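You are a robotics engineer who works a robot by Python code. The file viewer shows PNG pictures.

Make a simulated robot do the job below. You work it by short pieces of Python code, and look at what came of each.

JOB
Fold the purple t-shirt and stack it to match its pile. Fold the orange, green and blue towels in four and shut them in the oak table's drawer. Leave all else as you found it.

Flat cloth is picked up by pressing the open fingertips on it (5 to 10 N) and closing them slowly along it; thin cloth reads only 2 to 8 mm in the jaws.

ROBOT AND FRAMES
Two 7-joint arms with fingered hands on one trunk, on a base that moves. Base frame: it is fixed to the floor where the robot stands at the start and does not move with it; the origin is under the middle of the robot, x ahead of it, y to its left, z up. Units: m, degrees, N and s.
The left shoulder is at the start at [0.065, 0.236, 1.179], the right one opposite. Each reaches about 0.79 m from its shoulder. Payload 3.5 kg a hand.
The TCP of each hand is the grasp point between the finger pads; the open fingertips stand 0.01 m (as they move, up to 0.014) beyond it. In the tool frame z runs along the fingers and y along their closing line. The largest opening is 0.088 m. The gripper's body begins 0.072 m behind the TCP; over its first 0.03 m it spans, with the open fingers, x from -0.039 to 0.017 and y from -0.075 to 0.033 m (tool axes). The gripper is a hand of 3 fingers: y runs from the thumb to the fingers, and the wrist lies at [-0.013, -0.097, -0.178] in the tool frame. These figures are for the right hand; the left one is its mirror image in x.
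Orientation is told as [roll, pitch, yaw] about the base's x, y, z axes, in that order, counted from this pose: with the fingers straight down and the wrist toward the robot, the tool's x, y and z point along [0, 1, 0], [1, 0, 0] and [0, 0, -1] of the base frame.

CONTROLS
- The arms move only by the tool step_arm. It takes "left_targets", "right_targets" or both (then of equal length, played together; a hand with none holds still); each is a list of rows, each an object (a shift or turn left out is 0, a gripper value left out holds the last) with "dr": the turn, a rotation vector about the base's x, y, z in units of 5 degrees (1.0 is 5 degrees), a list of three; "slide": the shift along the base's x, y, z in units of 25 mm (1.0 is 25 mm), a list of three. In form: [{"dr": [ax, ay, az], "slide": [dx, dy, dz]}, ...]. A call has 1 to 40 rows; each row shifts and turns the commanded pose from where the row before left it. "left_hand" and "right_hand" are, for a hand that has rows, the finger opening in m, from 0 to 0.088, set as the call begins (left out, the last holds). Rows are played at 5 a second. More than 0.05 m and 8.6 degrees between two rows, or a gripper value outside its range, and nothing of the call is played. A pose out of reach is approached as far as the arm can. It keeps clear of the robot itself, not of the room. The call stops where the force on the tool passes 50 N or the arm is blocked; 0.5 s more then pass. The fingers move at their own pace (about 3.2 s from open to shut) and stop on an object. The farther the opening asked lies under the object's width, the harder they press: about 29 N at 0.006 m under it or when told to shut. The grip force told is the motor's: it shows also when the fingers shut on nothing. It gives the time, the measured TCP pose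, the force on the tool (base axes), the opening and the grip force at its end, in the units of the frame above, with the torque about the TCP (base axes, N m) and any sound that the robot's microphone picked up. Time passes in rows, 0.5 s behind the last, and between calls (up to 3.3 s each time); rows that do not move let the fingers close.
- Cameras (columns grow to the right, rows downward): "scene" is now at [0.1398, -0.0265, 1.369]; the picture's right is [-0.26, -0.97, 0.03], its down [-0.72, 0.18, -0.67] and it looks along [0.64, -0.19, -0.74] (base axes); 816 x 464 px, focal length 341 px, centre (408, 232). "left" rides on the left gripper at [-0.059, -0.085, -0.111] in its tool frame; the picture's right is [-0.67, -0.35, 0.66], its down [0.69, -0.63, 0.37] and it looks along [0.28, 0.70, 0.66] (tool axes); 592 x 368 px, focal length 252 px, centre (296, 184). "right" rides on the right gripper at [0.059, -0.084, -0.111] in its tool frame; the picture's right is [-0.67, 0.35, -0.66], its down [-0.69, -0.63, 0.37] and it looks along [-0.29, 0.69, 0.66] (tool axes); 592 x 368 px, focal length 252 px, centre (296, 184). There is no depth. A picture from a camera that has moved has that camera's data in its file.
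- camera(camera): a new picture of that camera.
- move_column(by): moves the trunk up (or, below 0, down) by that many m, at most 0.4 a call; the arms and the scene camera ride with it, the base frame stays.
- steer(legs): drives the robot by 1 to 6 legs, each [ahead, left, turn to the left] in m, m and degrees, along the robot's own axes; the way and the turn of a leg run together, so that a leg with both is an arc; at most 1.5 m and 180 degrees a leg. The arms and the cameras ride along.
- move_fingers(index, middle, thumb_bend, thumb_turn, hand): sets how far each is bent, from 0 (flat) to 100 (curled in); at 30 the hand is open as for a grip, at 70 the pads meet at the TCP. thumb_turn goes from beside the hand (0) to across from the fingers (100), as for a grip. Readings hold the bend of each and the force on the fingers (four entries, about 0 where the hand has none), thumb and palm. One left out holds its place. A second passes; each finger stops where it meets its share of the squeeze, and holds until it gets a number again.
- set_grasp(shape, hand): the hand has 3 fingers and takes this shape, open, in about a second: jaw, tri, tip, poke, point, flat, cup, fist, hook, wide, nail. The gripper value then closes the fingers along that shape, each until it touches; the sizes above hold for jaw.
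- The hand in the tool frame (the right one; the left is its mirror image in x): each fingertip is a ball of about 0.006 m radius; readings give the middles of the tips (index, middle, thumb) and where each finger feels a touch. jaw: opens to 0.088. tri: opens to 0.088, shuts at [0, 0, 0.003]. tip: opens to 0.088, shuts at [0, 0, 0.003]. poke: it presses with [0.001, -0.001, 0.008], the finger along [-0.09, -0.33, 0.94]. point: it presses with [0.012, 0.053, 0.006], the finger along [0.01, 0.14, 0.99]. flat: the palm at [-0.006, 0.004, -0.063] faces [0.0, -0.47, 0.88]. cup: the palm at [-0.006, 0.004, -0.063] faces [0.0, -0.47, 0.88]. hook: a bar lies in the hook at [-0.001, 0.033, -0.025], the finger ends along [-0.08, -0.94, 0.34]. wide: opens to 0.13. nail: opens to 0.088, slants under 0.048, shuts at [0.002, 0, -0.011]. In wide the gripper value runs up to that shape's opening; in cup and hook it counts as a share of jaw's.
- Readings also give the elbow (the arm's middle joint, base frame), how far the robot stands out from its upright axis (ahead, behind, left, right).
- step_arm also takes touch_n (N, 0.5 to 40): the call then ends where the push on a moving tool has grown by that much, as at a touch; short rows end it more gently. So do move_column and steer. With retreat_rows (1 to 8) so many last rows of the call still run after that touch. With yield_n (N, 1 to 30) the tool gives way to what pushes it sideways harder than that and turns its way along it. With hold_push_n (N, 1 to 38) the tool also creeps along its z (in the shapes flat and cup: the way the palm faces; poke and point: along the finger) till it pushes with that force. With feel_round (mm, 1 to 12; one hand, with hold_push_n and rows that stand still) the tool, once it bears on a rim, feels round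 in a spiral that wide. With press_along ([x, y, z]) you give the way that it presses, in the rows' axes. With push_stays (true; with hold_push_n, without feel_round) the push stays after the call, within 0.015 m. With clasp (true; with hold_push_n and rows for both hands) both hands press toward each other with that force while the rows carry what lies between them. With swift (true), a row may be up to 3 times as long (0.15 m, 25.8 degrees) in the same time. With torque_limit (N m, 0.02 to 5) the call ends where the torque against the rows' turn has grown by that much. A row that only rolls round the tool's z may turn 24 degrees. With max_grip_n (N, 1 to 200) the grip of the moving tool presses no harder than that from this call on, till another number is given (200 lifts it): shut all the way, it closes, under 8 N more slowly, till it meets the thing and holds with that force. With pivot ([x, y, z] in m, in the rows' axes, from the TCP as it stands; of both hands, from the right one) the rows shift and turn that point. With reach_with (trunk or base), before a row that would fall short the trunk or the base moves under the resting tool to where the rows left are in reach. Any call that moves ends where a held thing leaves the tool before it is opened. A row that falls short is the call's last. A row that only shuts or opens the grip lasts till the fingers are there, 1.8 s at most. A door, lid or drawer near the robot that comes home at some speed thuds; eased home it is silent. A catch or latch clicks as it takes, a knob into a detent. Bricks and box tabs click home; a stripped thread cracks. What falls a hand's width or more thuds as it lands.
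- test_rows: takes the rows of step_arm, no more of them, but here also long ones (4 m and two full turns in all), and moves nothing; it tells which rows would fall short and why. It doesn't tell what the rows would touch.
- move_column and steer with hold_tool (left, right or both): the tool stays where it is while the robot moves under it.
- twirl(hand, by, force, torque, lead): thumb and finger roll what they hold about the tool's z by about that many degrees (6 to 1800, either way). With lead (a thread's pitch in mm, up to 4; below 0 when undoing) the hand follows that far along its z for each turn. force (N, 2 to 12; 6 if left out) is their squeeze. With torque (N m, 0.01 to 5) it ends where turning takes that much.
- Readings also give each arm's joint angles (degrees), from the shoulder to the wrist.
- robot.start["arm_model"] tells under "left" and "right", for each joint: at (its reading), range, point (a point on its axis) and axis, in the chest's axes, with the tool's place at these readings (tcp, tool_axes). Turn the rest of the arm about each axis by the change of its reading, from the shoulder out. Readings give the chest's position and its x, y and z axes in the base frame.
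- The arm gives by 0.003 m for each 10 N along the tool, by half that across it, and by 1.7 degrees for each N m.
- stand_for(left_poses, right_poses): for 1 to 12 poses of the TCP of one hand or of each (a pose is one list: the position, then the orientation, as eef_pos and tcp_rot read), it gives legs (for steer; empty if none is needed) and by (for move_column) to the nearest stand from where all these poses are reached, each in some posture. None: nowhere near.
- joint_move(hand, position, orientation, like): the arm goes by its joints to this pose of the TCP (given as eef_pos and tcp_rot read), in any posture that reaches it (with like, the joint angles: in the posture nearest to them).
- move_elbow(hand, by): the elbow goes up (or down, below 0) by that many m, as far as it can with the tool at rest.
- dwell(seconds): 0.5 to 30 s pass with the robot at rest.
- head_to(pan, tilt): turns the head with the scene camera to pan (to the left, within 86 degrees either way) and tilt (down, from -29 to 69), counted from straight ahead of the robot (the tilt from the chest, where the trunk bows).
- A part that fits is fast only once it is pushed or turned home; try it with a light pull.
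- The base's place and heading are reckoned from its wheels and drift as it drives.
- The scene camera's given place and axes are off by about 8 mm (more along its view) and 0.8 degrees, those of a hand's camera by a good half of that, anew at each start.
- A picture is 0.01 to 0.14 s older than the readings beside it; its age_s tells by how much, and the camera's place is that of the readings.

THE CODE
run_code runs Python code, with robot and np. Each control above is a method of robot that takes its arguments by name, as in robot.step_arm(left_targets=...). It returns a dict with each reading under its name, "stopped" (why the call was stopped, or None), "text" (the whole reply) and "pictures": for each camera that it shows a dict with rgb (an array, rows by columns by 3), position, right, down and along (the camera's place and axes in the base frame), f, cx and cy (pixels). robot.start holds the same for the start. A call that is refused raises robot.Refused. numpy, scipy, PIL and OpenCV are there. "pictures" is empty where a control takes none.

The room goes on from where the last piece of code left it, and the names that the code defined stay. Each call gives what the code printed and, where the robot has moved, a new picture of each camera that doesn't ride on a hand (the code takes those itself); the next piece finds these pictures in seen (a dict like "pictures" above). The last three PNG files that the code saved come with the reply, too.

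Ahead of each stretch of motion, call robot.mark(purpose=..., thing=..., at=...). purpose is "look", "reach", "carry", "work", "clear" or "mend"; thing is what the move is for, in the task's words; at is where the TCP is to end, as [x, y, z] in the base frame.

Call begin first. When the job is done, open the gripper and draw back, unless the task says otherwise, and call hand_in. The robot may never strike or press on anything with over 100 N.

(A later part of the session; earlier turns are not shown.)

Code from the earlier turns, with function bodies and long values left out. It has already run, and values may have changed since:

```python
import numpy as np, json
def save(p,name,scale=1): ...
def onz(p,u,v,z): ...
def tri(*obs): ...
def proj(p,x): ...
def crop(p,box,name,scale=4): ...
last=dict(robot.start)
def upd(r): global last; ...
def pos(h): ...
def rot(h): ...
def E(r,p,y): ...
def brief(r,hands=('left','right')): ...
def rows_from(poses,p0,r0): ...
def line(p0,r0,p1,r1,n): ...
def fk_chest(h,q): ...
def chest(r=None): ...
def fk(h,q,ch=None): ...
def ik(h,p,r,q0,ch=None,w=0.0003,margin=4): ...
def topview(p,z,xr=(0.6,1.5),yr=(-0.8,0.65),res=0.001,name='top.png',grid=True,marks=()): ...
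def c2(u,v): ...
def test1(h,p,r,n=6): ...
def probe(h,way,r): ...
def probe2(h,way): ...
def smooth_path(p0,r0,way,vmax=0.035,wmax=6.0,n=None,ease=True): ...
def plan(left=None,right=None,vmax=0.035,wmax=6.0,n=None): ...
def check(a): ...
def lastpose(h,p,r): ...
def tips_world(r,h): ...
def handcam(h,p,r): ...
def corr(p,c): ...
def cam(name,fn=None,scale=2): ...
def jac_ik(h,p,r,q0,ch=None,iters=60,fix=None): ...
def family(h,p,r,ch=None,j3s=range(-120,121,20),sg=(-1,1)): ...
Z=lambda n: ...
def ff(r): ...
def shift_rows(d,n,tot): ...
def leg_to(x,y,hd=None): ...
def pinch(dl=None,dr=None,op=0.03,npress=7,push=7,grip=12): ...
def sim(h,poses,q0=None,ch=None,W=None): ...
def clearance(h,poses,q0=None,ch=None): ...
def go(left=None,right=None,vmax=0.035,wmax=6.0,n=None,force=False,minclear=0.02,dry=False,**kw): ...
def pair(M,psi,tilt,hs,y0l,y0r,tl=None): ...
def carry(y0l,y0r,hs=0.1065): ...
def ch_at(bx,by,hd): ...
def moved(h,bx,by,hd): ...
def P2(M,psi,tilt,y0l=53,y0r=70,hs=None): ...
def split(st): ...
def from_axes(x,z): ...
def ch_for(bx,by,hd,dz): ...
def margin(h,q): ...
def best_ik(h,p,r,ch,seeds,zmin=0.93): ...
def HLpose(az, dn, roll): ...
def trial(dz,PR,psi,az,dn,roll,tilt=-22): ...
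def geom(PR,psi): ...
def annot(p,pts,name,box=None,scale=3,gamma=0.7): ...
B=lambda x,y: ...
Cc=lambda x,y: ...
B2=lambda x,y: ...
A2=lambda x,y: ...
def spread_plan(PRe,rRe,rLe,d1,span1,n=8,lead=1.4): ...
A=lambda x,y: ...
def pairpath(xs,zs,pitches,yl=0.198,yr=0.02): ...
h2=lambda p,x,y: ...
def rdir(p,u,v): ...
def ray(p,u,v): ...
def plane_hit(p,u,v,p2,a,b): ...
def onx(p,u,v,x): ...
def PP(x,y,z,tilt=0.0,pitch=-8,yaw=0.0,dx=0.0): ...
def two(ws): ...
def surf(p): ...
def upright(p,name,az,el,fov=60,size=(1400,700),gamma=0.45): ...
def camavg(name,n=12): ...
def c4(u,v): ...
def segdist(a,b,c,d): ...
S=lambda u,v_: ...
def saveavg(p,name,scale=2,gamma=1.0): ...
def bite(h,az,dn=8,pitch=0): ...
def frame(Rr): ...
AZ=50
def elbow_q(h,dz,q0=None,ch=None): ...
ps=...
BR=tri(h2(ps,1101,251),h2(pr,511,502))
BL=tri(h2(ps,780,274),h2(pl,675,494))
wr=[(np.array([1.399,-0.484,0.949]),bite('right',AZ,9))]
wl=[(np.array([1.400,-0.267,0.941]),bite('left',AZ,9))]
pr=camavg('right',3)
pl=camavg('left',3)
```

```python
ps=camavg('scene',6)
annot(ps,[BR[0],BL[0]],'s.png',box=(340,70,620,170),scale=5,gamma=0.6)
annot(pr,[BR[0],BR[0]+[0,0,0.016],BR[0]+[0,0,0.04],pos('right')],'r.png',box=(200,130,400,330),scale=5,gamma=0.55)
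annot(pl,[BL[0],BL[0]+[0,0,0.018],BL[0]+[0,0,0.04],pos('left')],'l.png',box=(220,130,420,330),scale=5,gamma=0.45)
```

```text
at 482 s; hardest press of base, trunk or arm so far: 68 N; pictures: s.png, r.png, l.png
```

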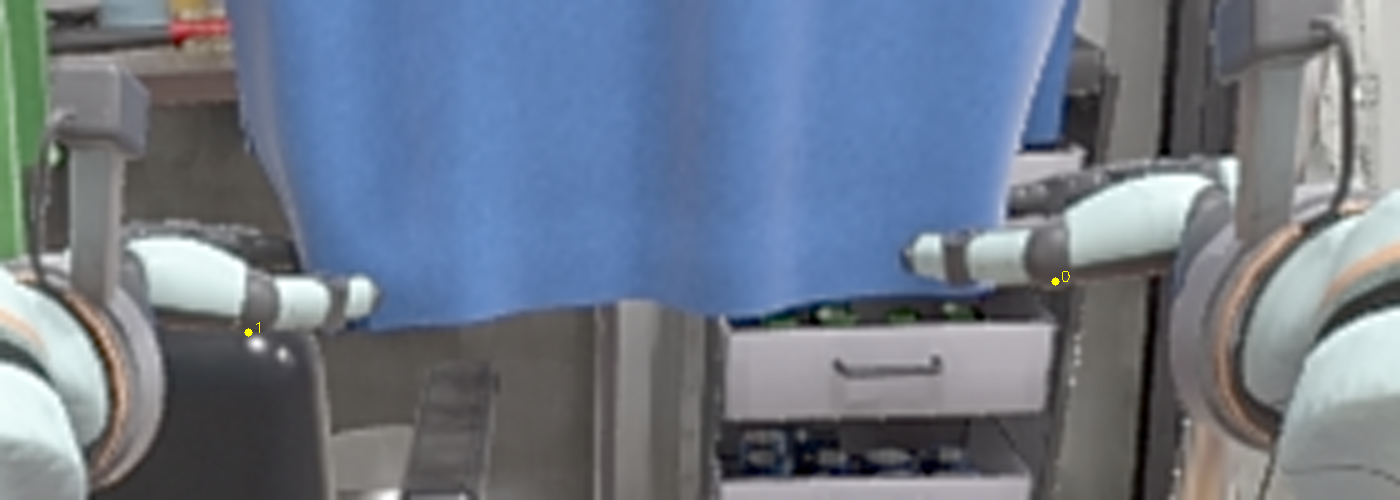

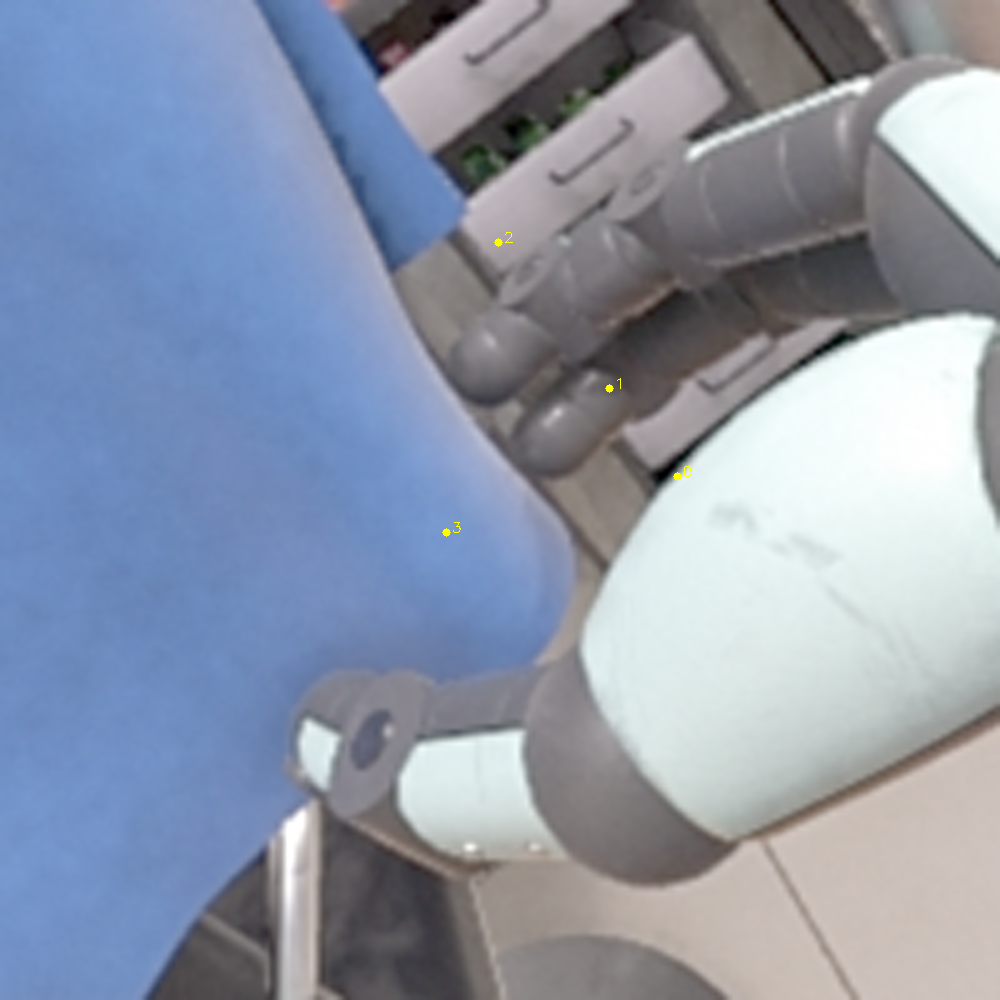

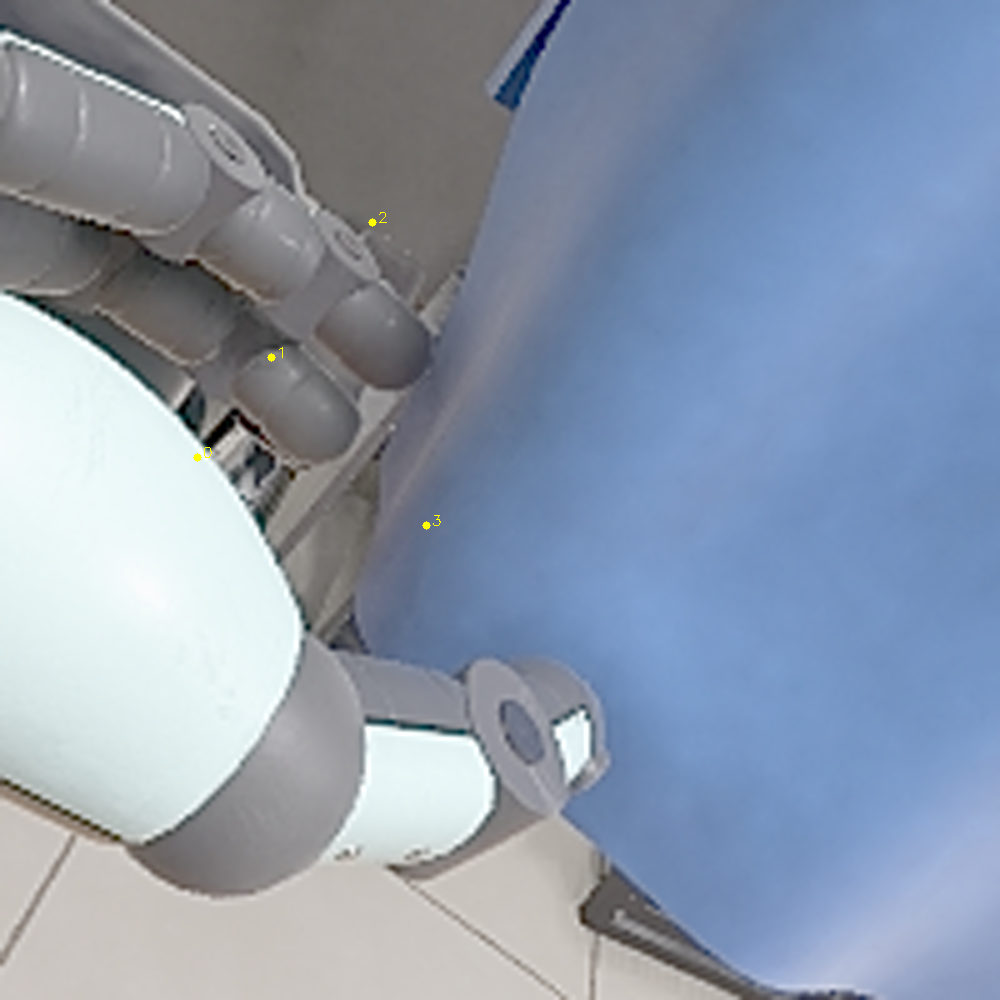

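```python
robot.mark(purpose='mend',thing='blue towel',at=[1.399,-0.488,0.949])
r=upd(robot.step_arm(left_targets=shift_rows(np.array([0,0.006,0]),6,8),right_targets=shift_rows(np.array([0,-0.004,0]),6,8),left_hand=0.085,right_hand=0.085));brief(r,['left','right'])
pr=camavg('right',3);pl=camavg('left',3);ps=camavg('scene',3)
annot(ps,[BR[0],BL[0]],'s.png',box=(340,70,620,170),scale=5,gamma=0.6)
annot(pr,[BR[0],BR[0]+[0,0,0.016],BR[0]+[0,0,0.04],pos('right')],'r.png',box=(200,130,400,330),scale=4,gamma=0.55)
annot(pl,[BL[0],BL[0]+[0,0,0.018],BL[0]+[0,0,0.04],pos('left')],'l.png',box=(220,130,420,330),scale=4,gamma=0.45)
```

```text
t=483.7 stopped=None base=[0.4697, -0.375, -0.1] chest=[0.587, -0.3766, 0.906]
  left p=[1.4001, -0.2605, 0.9408] r=[-80.7, 0.0, 40.0] F=[-0.8, -1.1, 3.3] w=0.0784 gf=0.1 q=[118.8, 43.5, -75.0, 44.3, 48.5, -21.7, 140.4] elb=[0.938, -0.083, 0.937]
  right p=[1.3994, -0.4876, 0.9484] r=[81.5, 0.1, -40.2] F=[1.6, 2.0, -1.9] w=0.0799 gf=0.2 q=[118.7, 43.5, -73.1, 45.0, 46.6, -23.1, 142.1] elb=[0.939, -0.669, 0.937]
at 485 s; hardest press of base, trunk or arm so far: 68 N; pictures: scene, s.png, r.png, l.png
```

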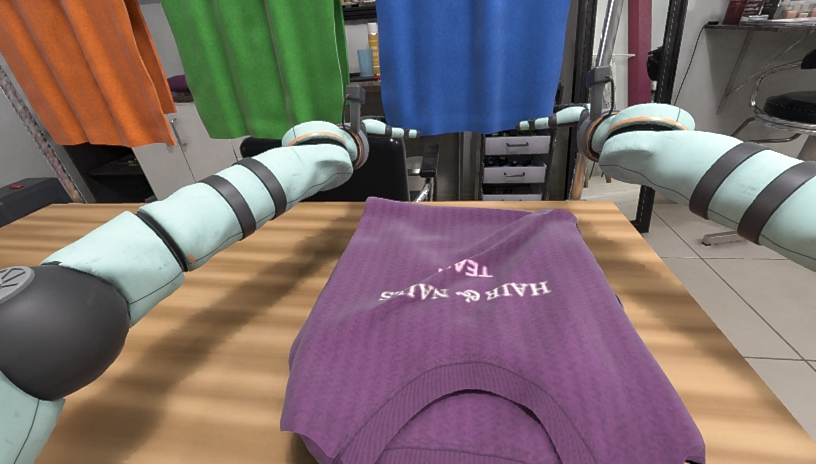

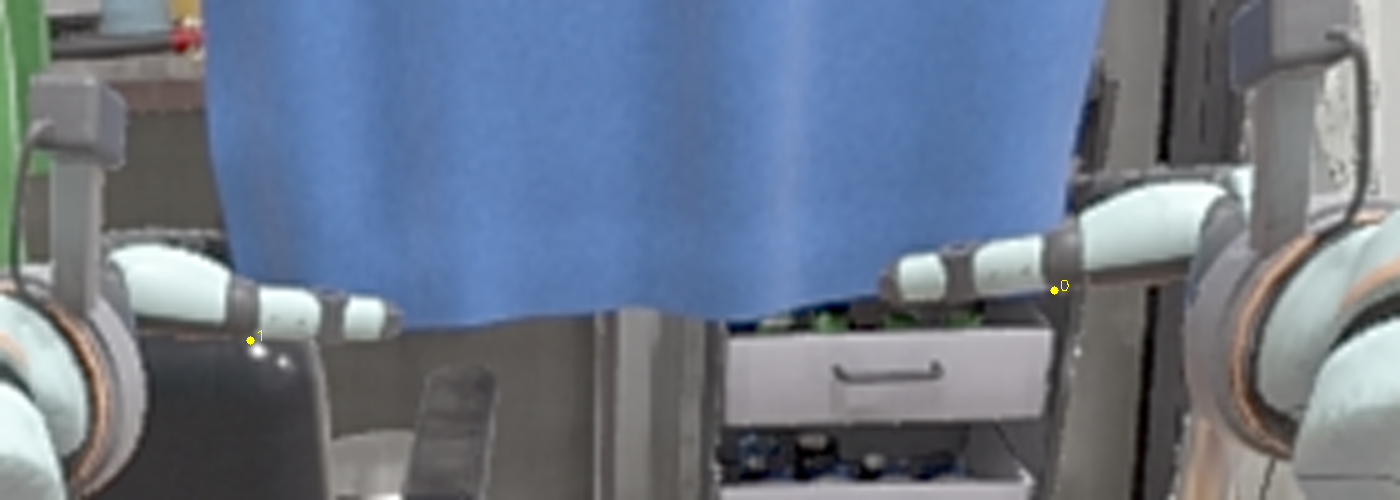

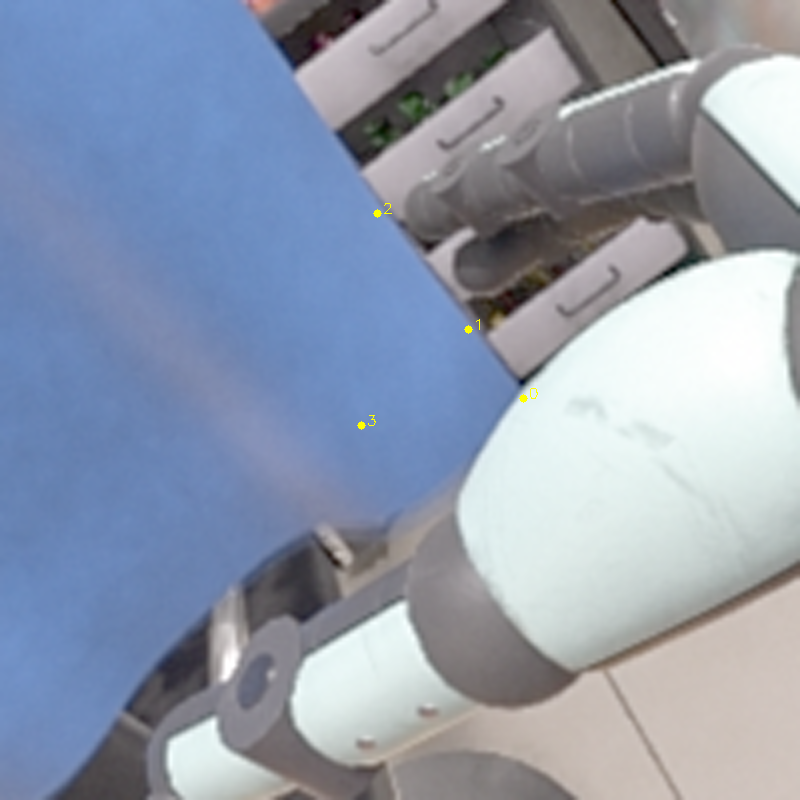

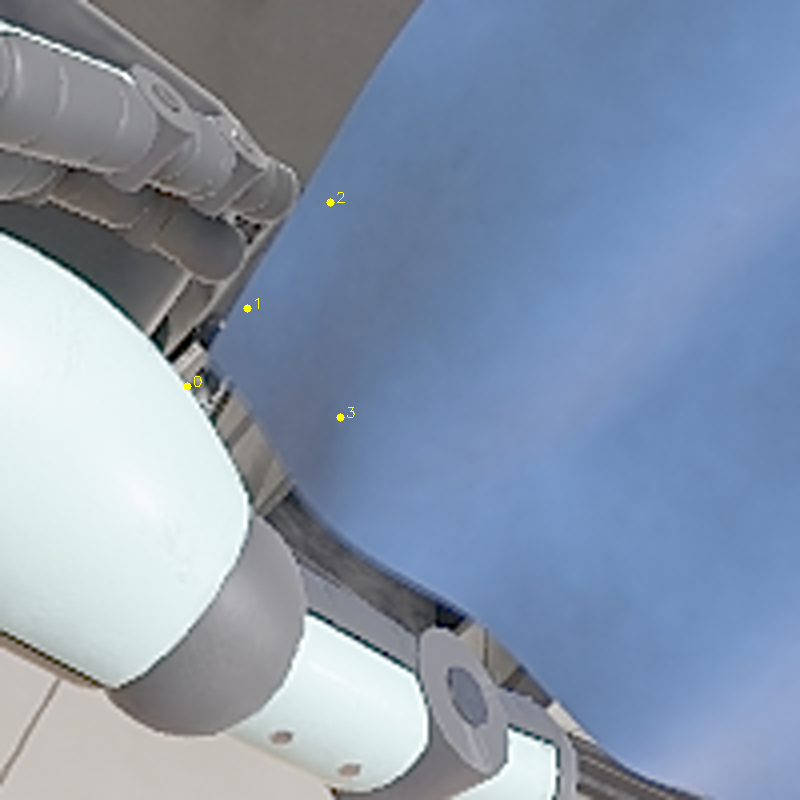

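```python
robot.mark(purpose='reach',thing='blue towel',at=[1.404,-0.481,0.949])
dl=np.array([1.409,-0.273,0.942])-pos('left');dr=np.array([1.404,-0.481,0.950])-pos('right')
a=dict(left_targets=shift_rows(dl,3,18),right_targets=shift_rows(dr,3,18))
print(check(a))
r=upd(robot.step_arm(**a,left_hand=0,right_hand=0,max_grip_n=18));brief(r,['left','right']);print(r['left_fingertips'],r['right_fingertips'])
pr=camavg('right',3);pl=camavg('left',3);ps=camavg('scene',3)
annot(ps,[],'s.png',box=(340,70,620,170),scale=5,gamma=0.6)
annot(pr,[],'r.png',box=(200,130,400,330),scale=4,gamma=0.55)
annot(pl,[],'l.png',box=(220,130,420,330),scale=4,gamma=0.45)
```

```text
True
t=489.2 stopped=None base=[0.4697, -0.375, -0.1] chest=[0.5869, -0.3766, 0.9061]
  left p=[1.4099, -0.2738, 0.9423] r=[-80.7, 0.1, 40.0] F=[-1.4, -1.2, 3.4] w=0.0 gf=17.7 q=[121.0, 38.4, -77.9, 35.7, 55.7, -18.5, 133.3] elb=[0.942, -0.111, 0.94]
  right p=[1.4037, -0.4811, 0.95] r=[81.6, 0.1, -40.2] F=[0.2, 1.0, -2.2] w=0.0 gf=17.9 q=[119.7, 41.3, -74.1, 41.5, 48.8, -21.9, 139.7] elb=[0.941, -0.657, 0.939]
[[-0.005, 0.0024, 0.0026], [0.0064, 0.0012, 0.0043], [0.0001, -0.0075, 0.0044]] [[0.0046, 0.0021, 0.003], [-0.0106, -0.0007, 0.0036], [-0.0004, -0.0084, 0.0035]]
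at 490 s; hardest press of base, trunk or arm so far: 68 N; pictures: scene, s.png, r.png, l.png
```

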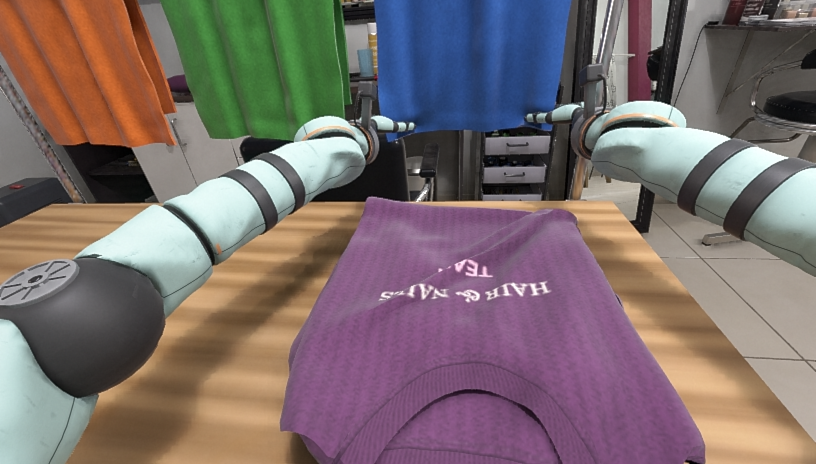

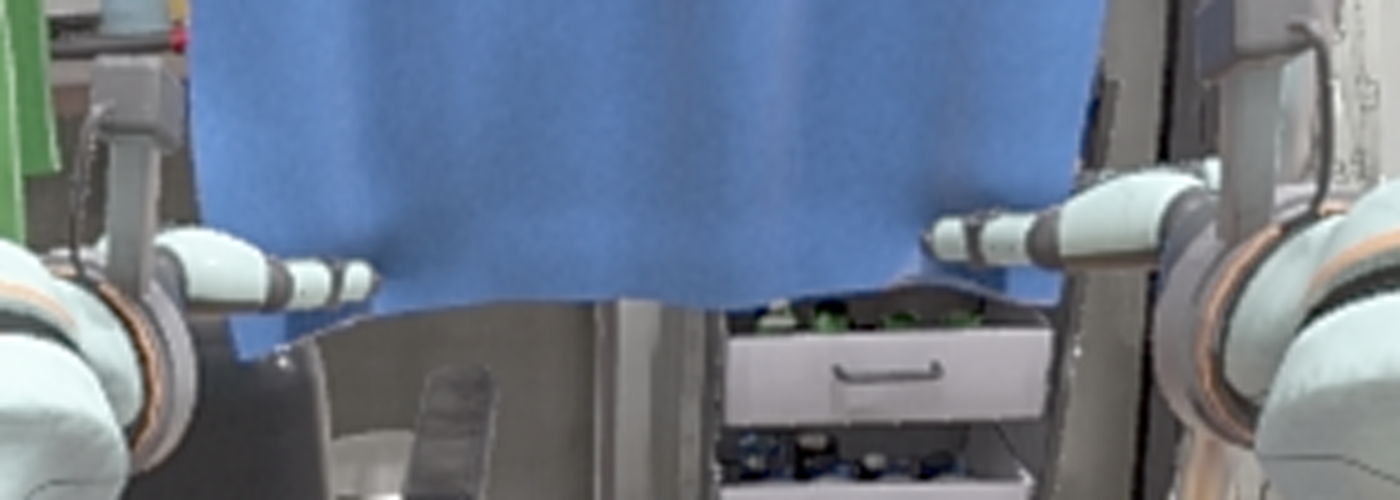

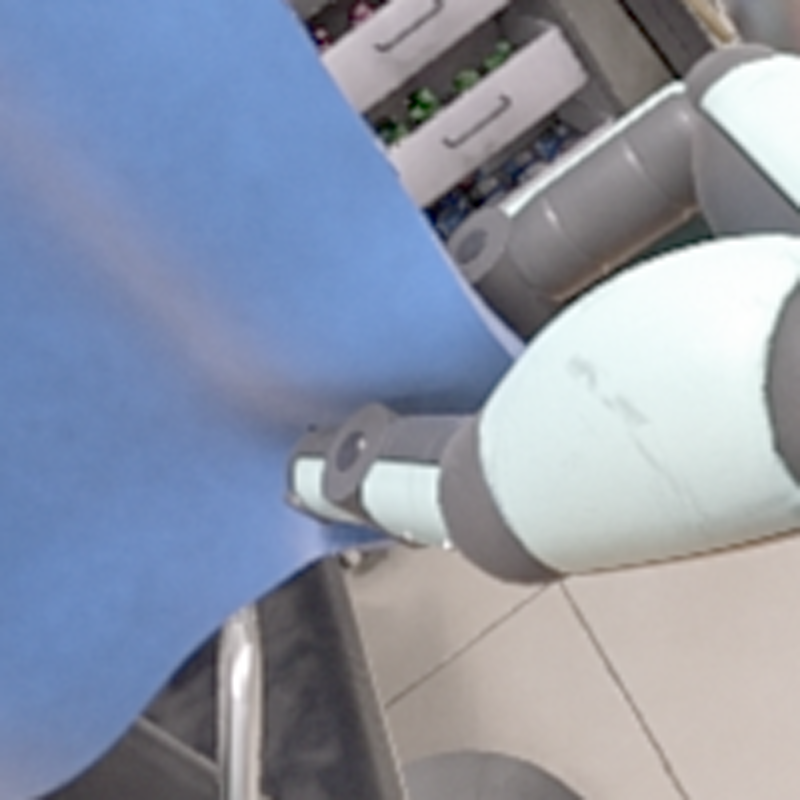

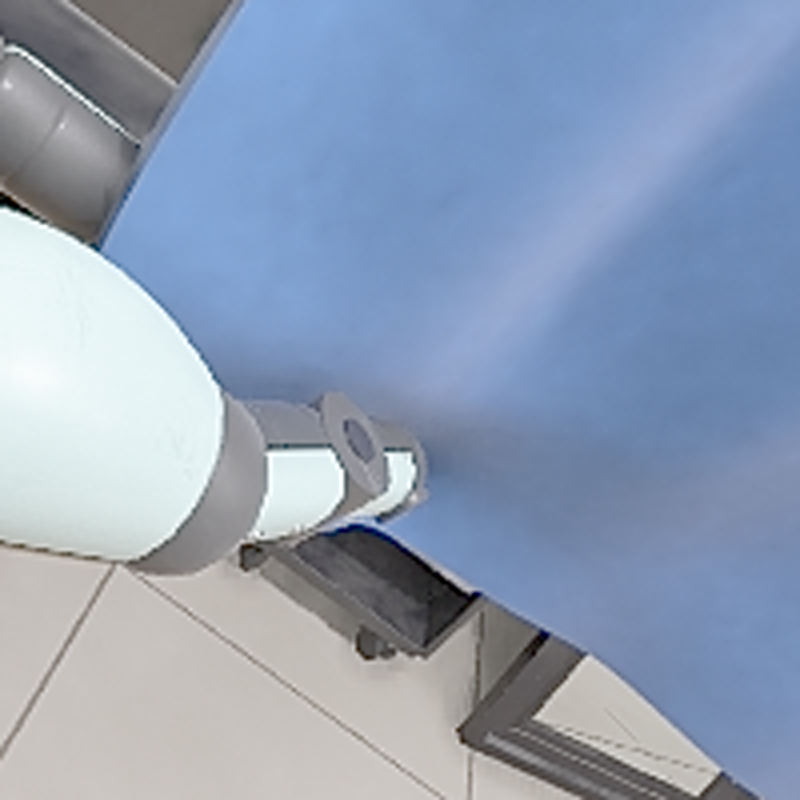

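```python
SPAN=0.21
def TP(x,y,z,pitch=0,az=50,dn=9,span=None,dx=0.0):
    sp=SPAN if span is None else span
    return dict(left=(np.array([x+dx,y+sp/2,z]),bite('left',az,dn,pitch)),right=(np.array([x-dx,y-sp/2,z]),bite('right',az,dn,pitch)))
def tw(ws): return dict(left=[w['left'] for w in ws],right=[w['right'] for w in ws])
yc=-0.3775
off=[TP(1.30,yc,0.99),TP(1.205,yc,1.12),TP(1.17,yc,1.28,-8),TP(1.12,yc,1.40,-15),TP(1.03,yc,1.43,-15)]
h='right'
pz=smooth_path(pos(h),rot(h),tw(off)[h],0.03,6);o=sim(h,pz)
for (q,e,w_,err),(p,_) in list(zip(o,pz))[::3]+[(o[-1],pz[-1])]: print(p.round(2),q.round(0),e.round(2),w_.round(2),round(err,4))
go(**tw(off),vmax=0.03,dry=True)
# S-lay, seen from the same base
q0=o[-1][0];x0=0.47+0.535
lay=[TP(x0,yc,1.31,-5),TP(x0+0.14,yc,1.18,5),TP(x0+0.27,yc,1.06,15),TP(x0+0.14,yc,0.95,35),TP(x0+0.015,yc,0.845,50)]
pz2=smooth_path(*pz[-1],tw(lay)[h],0.03,6);o2=sim(h,pz2,q0)
print()
for (q,e,w_,err),(p,_) in list(zip(o2,pz2))[::3]+[(o2[-1],pz2[-1])]: print(p.round(2),q.round(0),e.round(2),w_.round(2),round(err,4))
```

```text
[ 1.39 -0.48  0.95] [117.  46. -71.  52.  43. -27. 147.] [ 0.94 -0.68  0.93] [ 1.2  -0.55  0.97] 0.0
[ 1.33 -0.48  0.97] [115.  57. -66.  76.  41. -43. 158.] [ 0.92 -0.74  0.94] [ 1.14 -0.56  0.99] 0.0
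[ 1.27 -0.48  1.01] [117.  64. -64.  91.  47. -54. 163.] [ 0.9  -0.77  0.96] [ 1.08 -0.56  1.03] 0.0
[ 1.22 -0.48  1.08] [125.  69. -62.  97.  60. -64. 162.] [ 0.88 -0.78  0.99] [ 1.03 -0.56  1.1 ] 0.0
[ 1.19 -0.48  1.16] [134.  69. -60.  93.  71. -71. 157.] [ 0.87 -0.77  1.03] [ 1.01 -0.56  1.17] 0.0
[ 1.18 -0.48  1.25] [142.  65. -58.  83.  74. -72. 149.] [ 0.87 -0.75  1.06] [ 0.99 -0.56  1.24] 0.0
[ 1.16 -0.48  1.33] [151.  60. -57.  72.  75. -72. 141.] [ 0.86 -0.72  1.09] [ 0.97 -0.56  1.31] 0.0
[ 1.12 -0.48  1.4 ] [159.  55. -55.  61.  76. -73. 134.] [ 0.85 -0.69  1.13] [ 0.94 -0.56  1.36] 0.0
[ 1.07 -0.48  1.42] [164.  56. -54.  63.  81. -82. 137.] [ 0.83 -0.69  1.14] [ 0.88 -0.56  1.39] 0.0
[ 1.03 -0.48  1.43] [167.  58. -54.  68.  84. -88. 142.] [ 0.81 -0.7   1.15] [ 0.84 -0.56  1.4 ] 0.0
clear left 0.031 (0, np.float64(1.0)) end q [167.  57. -55.  67.  84. -87. 142.] elbow [ 0.811 -0.052  1.151] maxerr 0.0001
clear right 0.035 (0, np.float64(1.0)) end q [167.  58. -54.  68.  84. -88. 142.] elbow [ 0.814 -0.701  1.15 ] maxerr 0.0002
rows 27 ok True

[ 1.02 -0.48  1.41] [166.  60. -54.  74.  87. -92. 147.] [ 0.81 -0.71  1.14] [ 0.83 -0.56  1.38] 0.0
[ 1.01 -0.48  1.35] [163.  68. -55.  90.  94. -98. 159.] [ 0.81 -0.75  1.13] [ 0.82 -0.56  1.34] 0.0
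[ 1.01 -0.48  1.29] [ 159.   73.  -57.  101.   98. -100.  167.] [ 0.81 -0.77  1.11] [ 0.82 -0.56  1.29] 0.0
[ 1.06 -0.48  1.24] [150.  74. -58. 103.  93. -93. 166.] [ 0.83 -0.78  1.08] [ 0.88 -0.56  1.25] 0.0
[ 1.14 -0.48  1.18] [141.  71. -60.  97.  86. -83. 161.] [ 0.86 -0.77  1.05] [ 0.96 -0.56  1.21] 0.0
[ 1.22 -0.48  1.12] [133.  65. -62.  86.  80. -73. 152.] [ 0.88 -0.75  1.03] [ 1.04 -0.56  1.17] 0.0
[ 1.27 -0.48  1.06] [129.  60. -63.  76.  80. -67. 146.] [ 0.91 -0.73  1.  ] [ 1.1  -0.56  1.13] 0.0
[ 1.23 -0.48  1.01] [126.  66. -65.  89.  87. -75. 156.] [ 0.89 -0.76  1.  ] [ 1.06 -0.56  1.1 ] 0.0
[ 1.15 -0.48  0.96] [126.  74. -67. 107.  97. -83. 169.] [ 0.87 -0.8   1.  ] [ 1.   -0.56  1.07] 0.0
[ 1.1  -0.48  0.91] [ 164.   77. -119.  119.  101.  -58.  172.] [ 0.81 -0.79  1.09] [ 0.96 -0.56  1.04] 0.0001
[ 1.05 -0.48  0.87] [ 170.   78. -128.  127.  104.  -54.  172.] [ 0.79 -0.8   1.1 ] [ 0.94 -0.56  1.02] 0.0033
[ 1.02 -0.48  0.85] [ 170.   80. -129.  131.  105.  -53.  172.] [ 0.79 -0.8   1.09] [ 0.92 -0.57  1.  ] 0.0056
at 490 s; hardest press of base, trunk or arm so far: 68 N; pictures: scene
```

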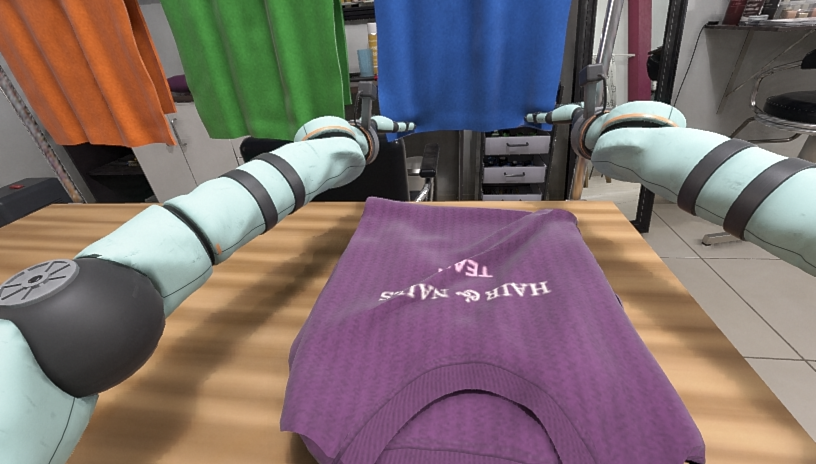

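```python
robot.mark(purpose='carry',thing='blue towel',at=[1.03,-0.48,1.43])
off=[TP(1.30,yc,0.99,0,56),TP(1.205,yc,1.12,0,62),TP(1.17,yc,1.28,-8,65),TP(1.12,yc,1.40,-15,65),TP(1.04,yc,1.43,-15,65)]
r=go(**tw(off),vmax=0.025)
ps=cam('scene');pr=cam('right','r.png');pl=cam('left','l.png')
```

```text
t=497.7 stopped=None base=[0.4697, -0.375, -0.1] chest=[0.5862, -0.3766, 0.9042]
  left p=[1.0385, -0.2725, 1.4303] r=[-87.7, -13.6, 25.8] F=[0.3, 0.8, 4.6] w=0.0 gf=18.2 q=[162.8, 55.6, -44.4, 58.3, 93.2, -80.1, 120.4] elb=[0.822, -0.056, 1.139]
  right p=[1.0389, -0.4825, 1.4311] r=[87.2, -13.5, -25.6] F=[2.4, 0.6, -2.1] w=0.0 gf=17.7 q=[163.6, 55.8, -45.2, 57.4, 94.3, -80.5, 119.5] elb=[0.82, -0.697, 1.1411]
at 499 s; hardest press of base, trunk or arm so far: 68 N; pictures: scene, r.png, l.png
```

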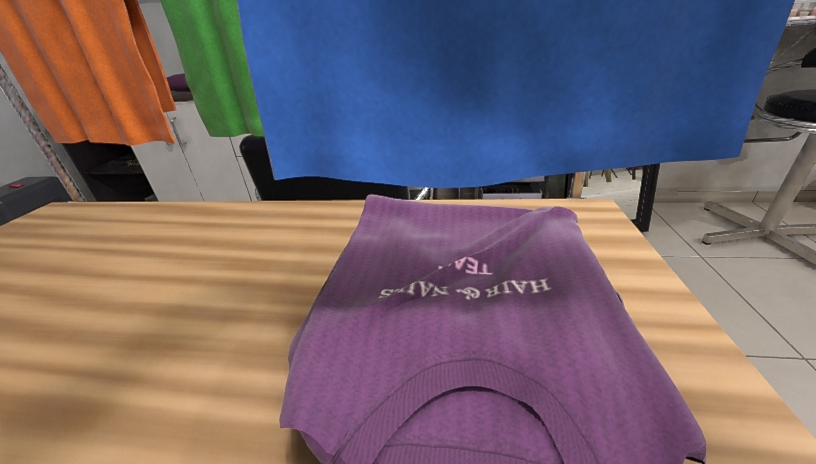

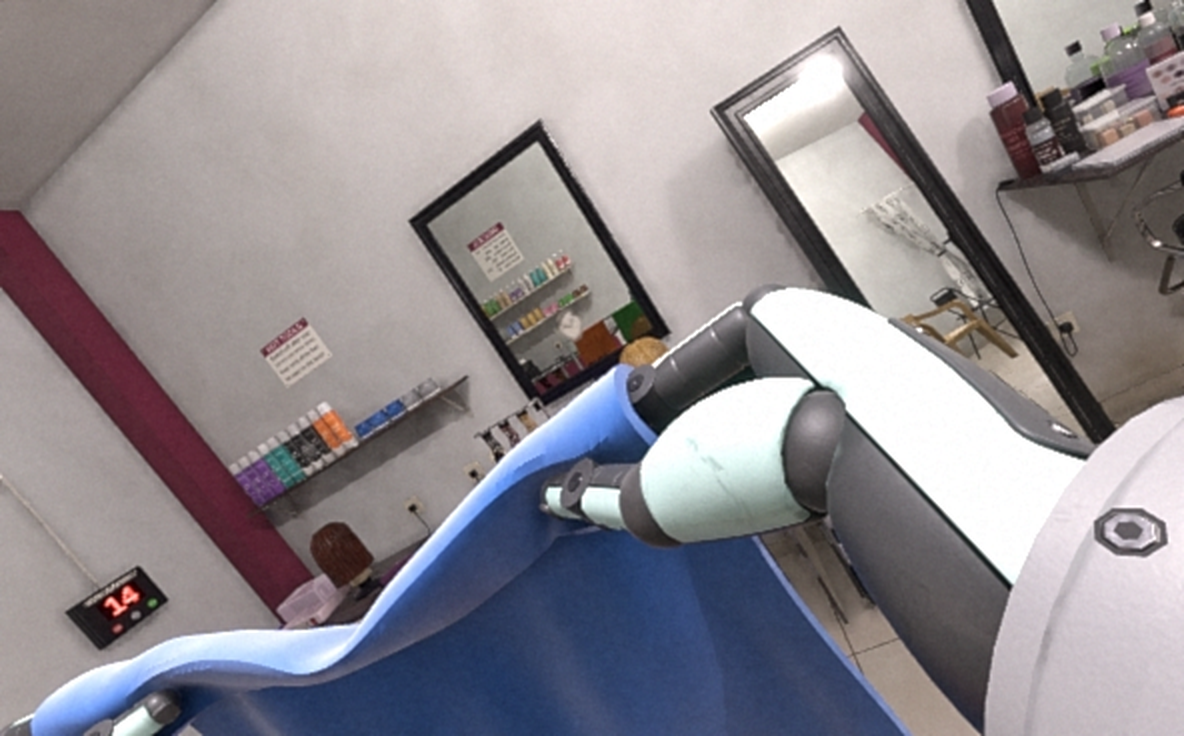

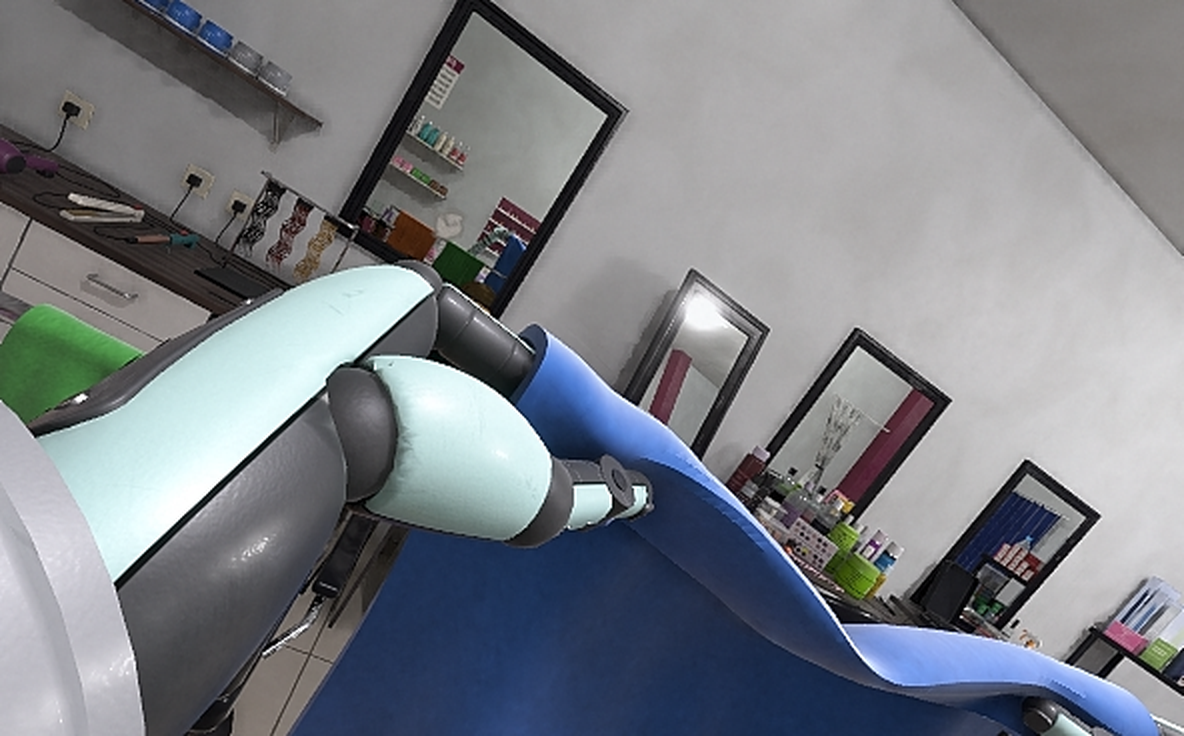

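```python
robot.mark(purpose='carry',thing='blue towel',at=[0.90,-0.215,1.43])
r=upd(robot.steer(legs=[leg_to(0.33,-0.11,0.0)]));brief(r,['left','right'])
ps=camavg('scene',1);saveavg(ps,'s.png')
print(ps['position'])
```

```text
t=501.5 stopped=None base=[0.3248, -0.113, 0.8] chest=[0.4444, -0.1147, 0.9041]
  left p=[0.896, -0.0058, 1.4298] r=[-87.7, -13.6, 26.4] F=[0.4, -0.9, 4.7] w=0.0 gf=18.1 q=[162.8, 55.6, -44.4, 58.4, 93.1, -80.1, 120.4] elb=[0.6761, 0.209, 1.139]
  right p=[0.8987, -0.2156, 1.4307] r=[87.2, -13.4, -25.0] F=[1.4, 1.0, -1.3] w=0.0 gf=19.0 q=[163.5, 55.8, -45.2, 57.4, 94.2, -80.5, 119.5] elb=[0.682, -0.432, 1.141]
[ 0.67484984 -0.09797142  1.09232174]
at 502 s; hardest press of base, trunk or arm so far: 68 N; pictures: scene, s.png
```

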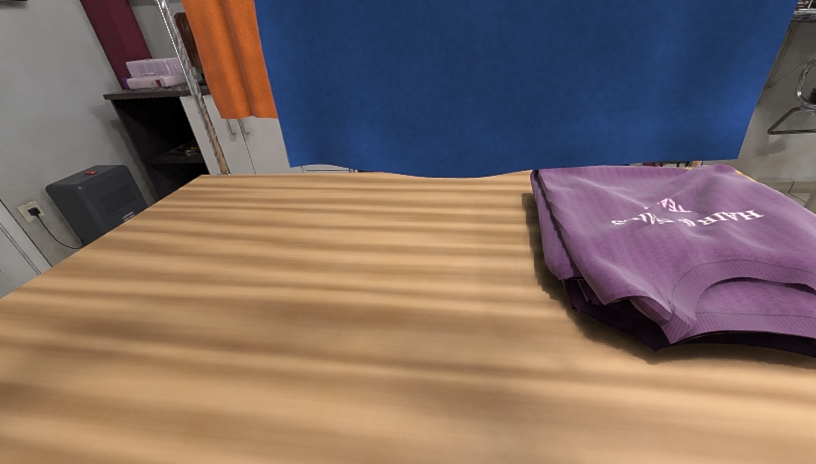

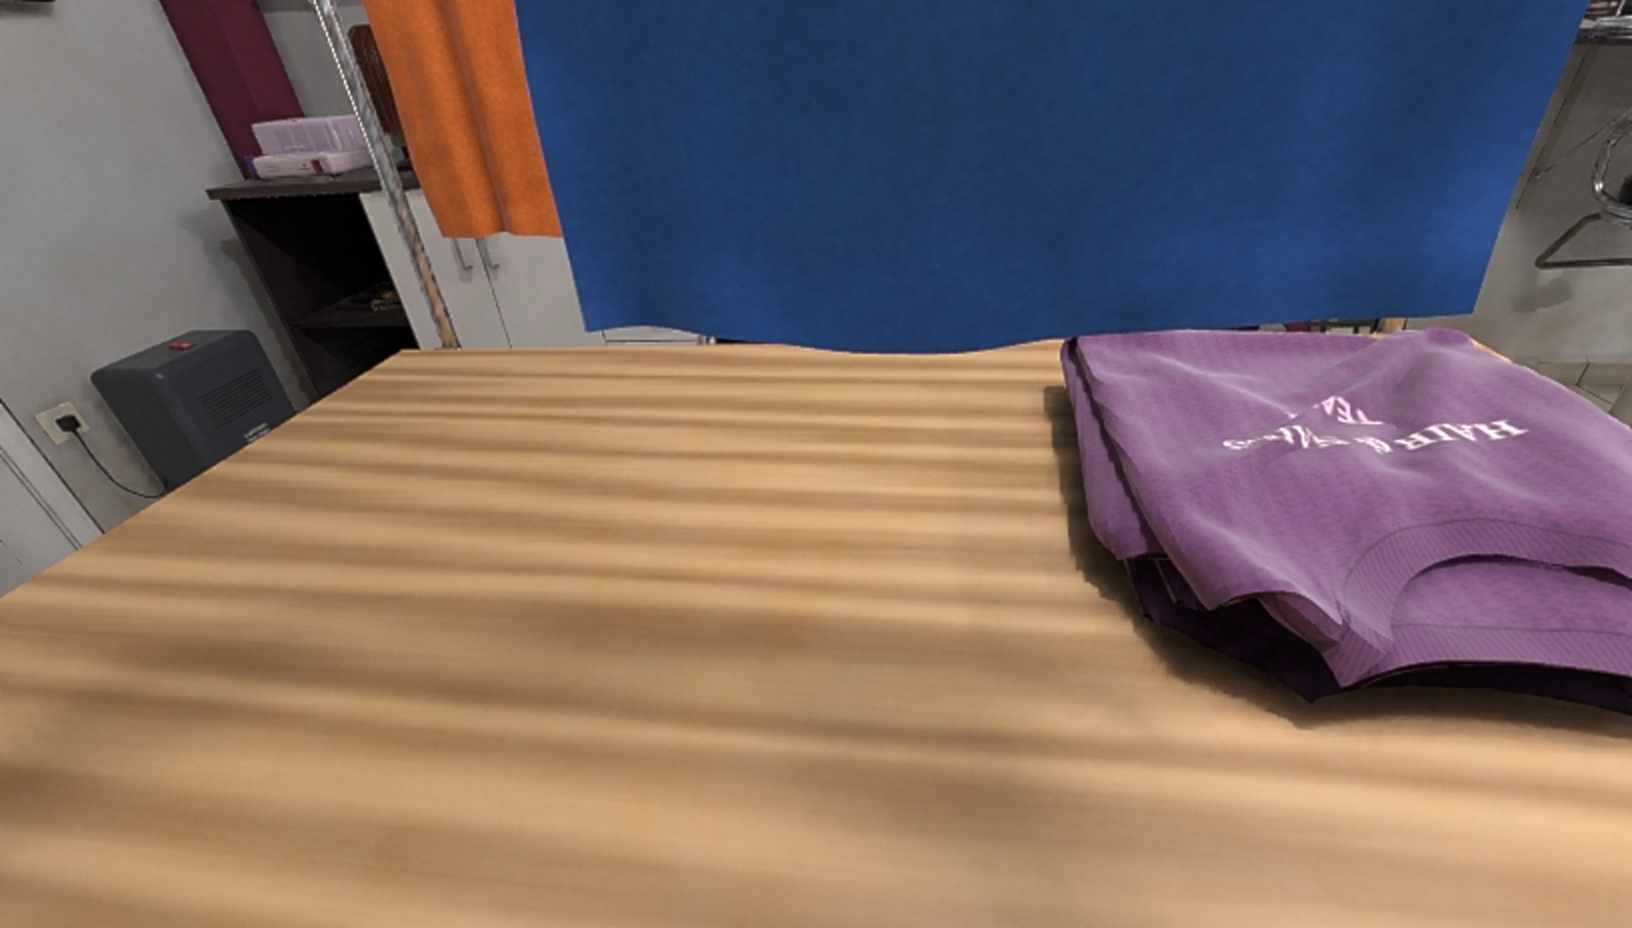

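```python
for x in (0.90,0.915,0.93,0.945):
    a_,b_,c_=onx(*h2(ps,587,331),x),onx(*h2(ps,1473,313),x),onx(*h2(ps,910,353),x);print(x,a_.round(3),b_.round(3),c_.round(3),round(np.linalg.norm(a_-b_),3))
print('far edge',[onz(*h2(ps,*uv),0.802).round(3) for uv in ((402,350),(700,345),(1050,340))],'left edge',onz(*h2(ps,0,598),0.802).round(3))
print('pile foot',[onz(*h2(ps,*uv),0.805).round(3) for uv in ((1145,616),(1312,702))],onz(*h2(ps,1118,558),0.83).round(3))
```

```text
0.9 [0.9   0.026 1.008] [ 0.9   -0.262  1.009] [ 0.9   -0.093  0.998] 0.287
0.915 [0.915 0.034 1.002] [ 0.915 -0.272  1.004] [ 0.915 -0.092  0.992] 0.306
0.93 [0.93  0.042 0.997] [ 0.93  -0.283  0.998] [ 0.93  -0.092  0.985] 0.325
0.945 [0.945 0.05  0.991] [ 0.945 -0.294  0.993] [ 0.945 -0.092  0.979] 0.345
far edge [array([1.392, 0.549, 0.802]), array([1.397, 0.163, 0.802]), array([ 1.4  , -0.231,  0.802])] left edge [0.945 0.539 0.802]
pile foot [array([ 0.978, -0.223,  0.805]), array([ 0.924, -0.285,  0.805])] [ 0.998 -0.209  0.83 ]
at 502 s; hardest press of base, trunk or arm so far: 68 N; pictures: none, as the robot has not moved
```

```python
SPAN=0.222;yc=-0.02
robot.mark(purpose='work',thing='blue towel',at=[1.115,-0.13,0.985])
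lay1=[TP(0.845,yc-0.02,1.32,-8,66),TP(0.835,yc,1.24,-3,66),TP(0.975,yc,1.112,5,66),TP(1.115,yc,0.988,15,66)]
ok=go(**tw(lay1),vmax=0.022,dry=True)
lay2=[TP(1.03,yc,0.962,28,68),TP(0.94,yc,0.905,42,70),TP(0.875,yc,0.85,52,72)]
for h in ('left','right'):
    pz=smooth_path(pos(h),rot(h),tw(lay1+lay2)[h],0.03,6);m,who,o=clearance(h,pz);print(h,m,who)
    for (q,e,w_,err),(p,_) in list(zip(o,pz))[::4]+[(o[-1],pz[-1])]: print('  ',p.round(2),q.round(0),e.round(2),w_.round(2),round(err,4))
if ok:
    r=go(**tw(lay1),vmax=0.022)
    ps=camavg('scene',3);saveavg(ps,'s.png');topview(ps,0.806,(0.72,1.25),(-0.27,0.27),0.0006,'top.png');
```

```text
clear left 0.076 (32, np.float64(0.0)) end q [108.  73. -51.  78. 103. -48. 106.] elbow [0.721 0.326 0.94 ] maxerr 0.0
clear right 0.077 (32, np.float64(0.6)) end q [119.  56. -61.  81.  76. -52. 140.] elbow [ 0.784 -0.46   0.956] maxerr 0.0
rows 33 ok True
left 0.07527889251116443 (22, np.float64(0.0))
   [0.89 0.01 1.42] [161.  59. -44.  64.  95. -81. 123.] [0.68 0.23 1.13] [0.73 0.13 1.39] 0.0
   [0.86 0.05 1.36] [152.  74. -41.  84. 105. -85. 132.] [0.67 0.3  1.09] [0.69 0.18 1.34] 0.0
   [0.84 0.09 1.27] [139.  92. -38. 104. 114. -79. 136.] [0.62 0.37 1.03] [0.68 0.21 1.27] 0.0
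   [0.88 0.09 1.18] [125. 100. -40. 113. 110. -64. 133.] [0.59 0.39 1.01] [0.72 0.21 1.2 ] 0.0
   [0.98 0.09 1.1 ] [115.  91. -46. 104. 101. -53. 124.] [0.64 0.38 0.98] [0.83 0.21 1.14] 0.0
   [1.09 0.09 1.02] [109.  77. -50.  84. 100. -47. 109.] [0.71 0.34 0.95] [0.94 0.21 1.06] 0.0
   [1.07 0.09 0.97] [107.  80. -52.  88. 109. -54. 114.] [0.69 0.35 0.95] [0.93 0.22 1.05] 0.0
   [0.97 0.09 0.93] [103.  94. -53. 108. 121. -59. 125.] [0.63 0.39 0.96] [0.86 0.22 1.03] 0.0
   [0.9  0.09 0.87] [ 97. 103. -55. 120. 129. -56. 125.] [0.59 0.4  0.97] [0.81 0.23 1.  ] 0.0
   [0.88 0.09 0.85] [ 94. 107. -56. 125. 132. -53. 123.] [0.57 0.41 0.98] [0.8  0.23 0.98] 0.0
right 0.07671444392928412 (22, np.float64(0.6))
   [ 0.89 -0.21  1.42] [162.  58. -46.  64.  94. -82. 125.] [ 0.69 -0.44  1.13] [ 0.73 -0.33  1.39] 0.0
   [ 0.85 -0.17  1.35] [158.  63. -49.  86.  96. -87. 146.] [ 0.69 -0.47  1.12] [ 0.69 -0.29  1.34] 0.0
   [ 0.84 -0.13  1.26] [154.  68. -52. 106.  96. -89. 166.] [ 0.69 -0.49  1.1 ] [ 0.67 -0.26  1.27] 0.0
   [ 0.88 -0.13  1.18] [143.  71. -54. 115.  89. -83. 170.] [ 0.71 -0.51  1.06] [ 0.72 -0.25  1.2 ] 0.0
   [ 0.99 -0.13  1.1 ] [129.  67. -56. 106.  77. -69. 160.] [ 0.75 -0.5   1.01] [ 0.83 -0.25  1.13] 0.0
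   [ 1.09 -0.13  1.02] [120.  58. -60.  87.  73. -54. 145.] [ 0.78 -0.47  0.97] [ 0.94 -0.25  1.06] 0.0
   [ 1.07 -0.13  0.97] [119.  61. -61.  92.  84. -59. 148.] [ 0.77 -0.48  0.96] [ 0.93 -0.26  1.05] 0.0001
   [ 0.97 -0.13  0.93] [118.  69. -62. 111.  96. -67. 164.] [ 0.75 -0.52  0.97] [ 0.86 -0.26  1.03] 0.0
   [ 0.9  -0.13  0.87] [120.  75. -71. 124.  99. -61. 172.] [ 0.73 -0.54  0.98] [ 0.81 -0.27  1.  ] 0.0001
   [ 0.88 -0.13  0.85] [ 145.   77. -104.  129.   96.  -41.  172.] [ 0.7  -0.53  1.04] [ 0.8  -0.27  0.98] 0.0004
t=509.4 stopped=None base=[0.3248, -0.113, 0.8] chest=[0.446, -0.114, 0.9032]
  left p=[1.114, 0.0911, 0.9873] r=[-75.0, 13.6, 24.5] F=[-0.6, -2.1, 3.1] w=0.0 gf=17.9 q=[108.4, 73.9, -51.5, 79.4, 103.9, -47.9, 105.8] elb=[0.714, 0.328, 0.943]
  right p=[1.1147, -0.1298, 0.9883] r=[74.7, 13.3, -24.5] F=[1.8, 3.8, 0.4] w=0.0 gf=17.8 q=[116.0, 53.7, -54.3, 81.5, 75.2, -56.7, 139.0] elb=[0.785, -0.458, 0.942]
at 510 s; hardest press of base, trunk or arm so far: 68 N; pictures: scene, s.png, top.png
```

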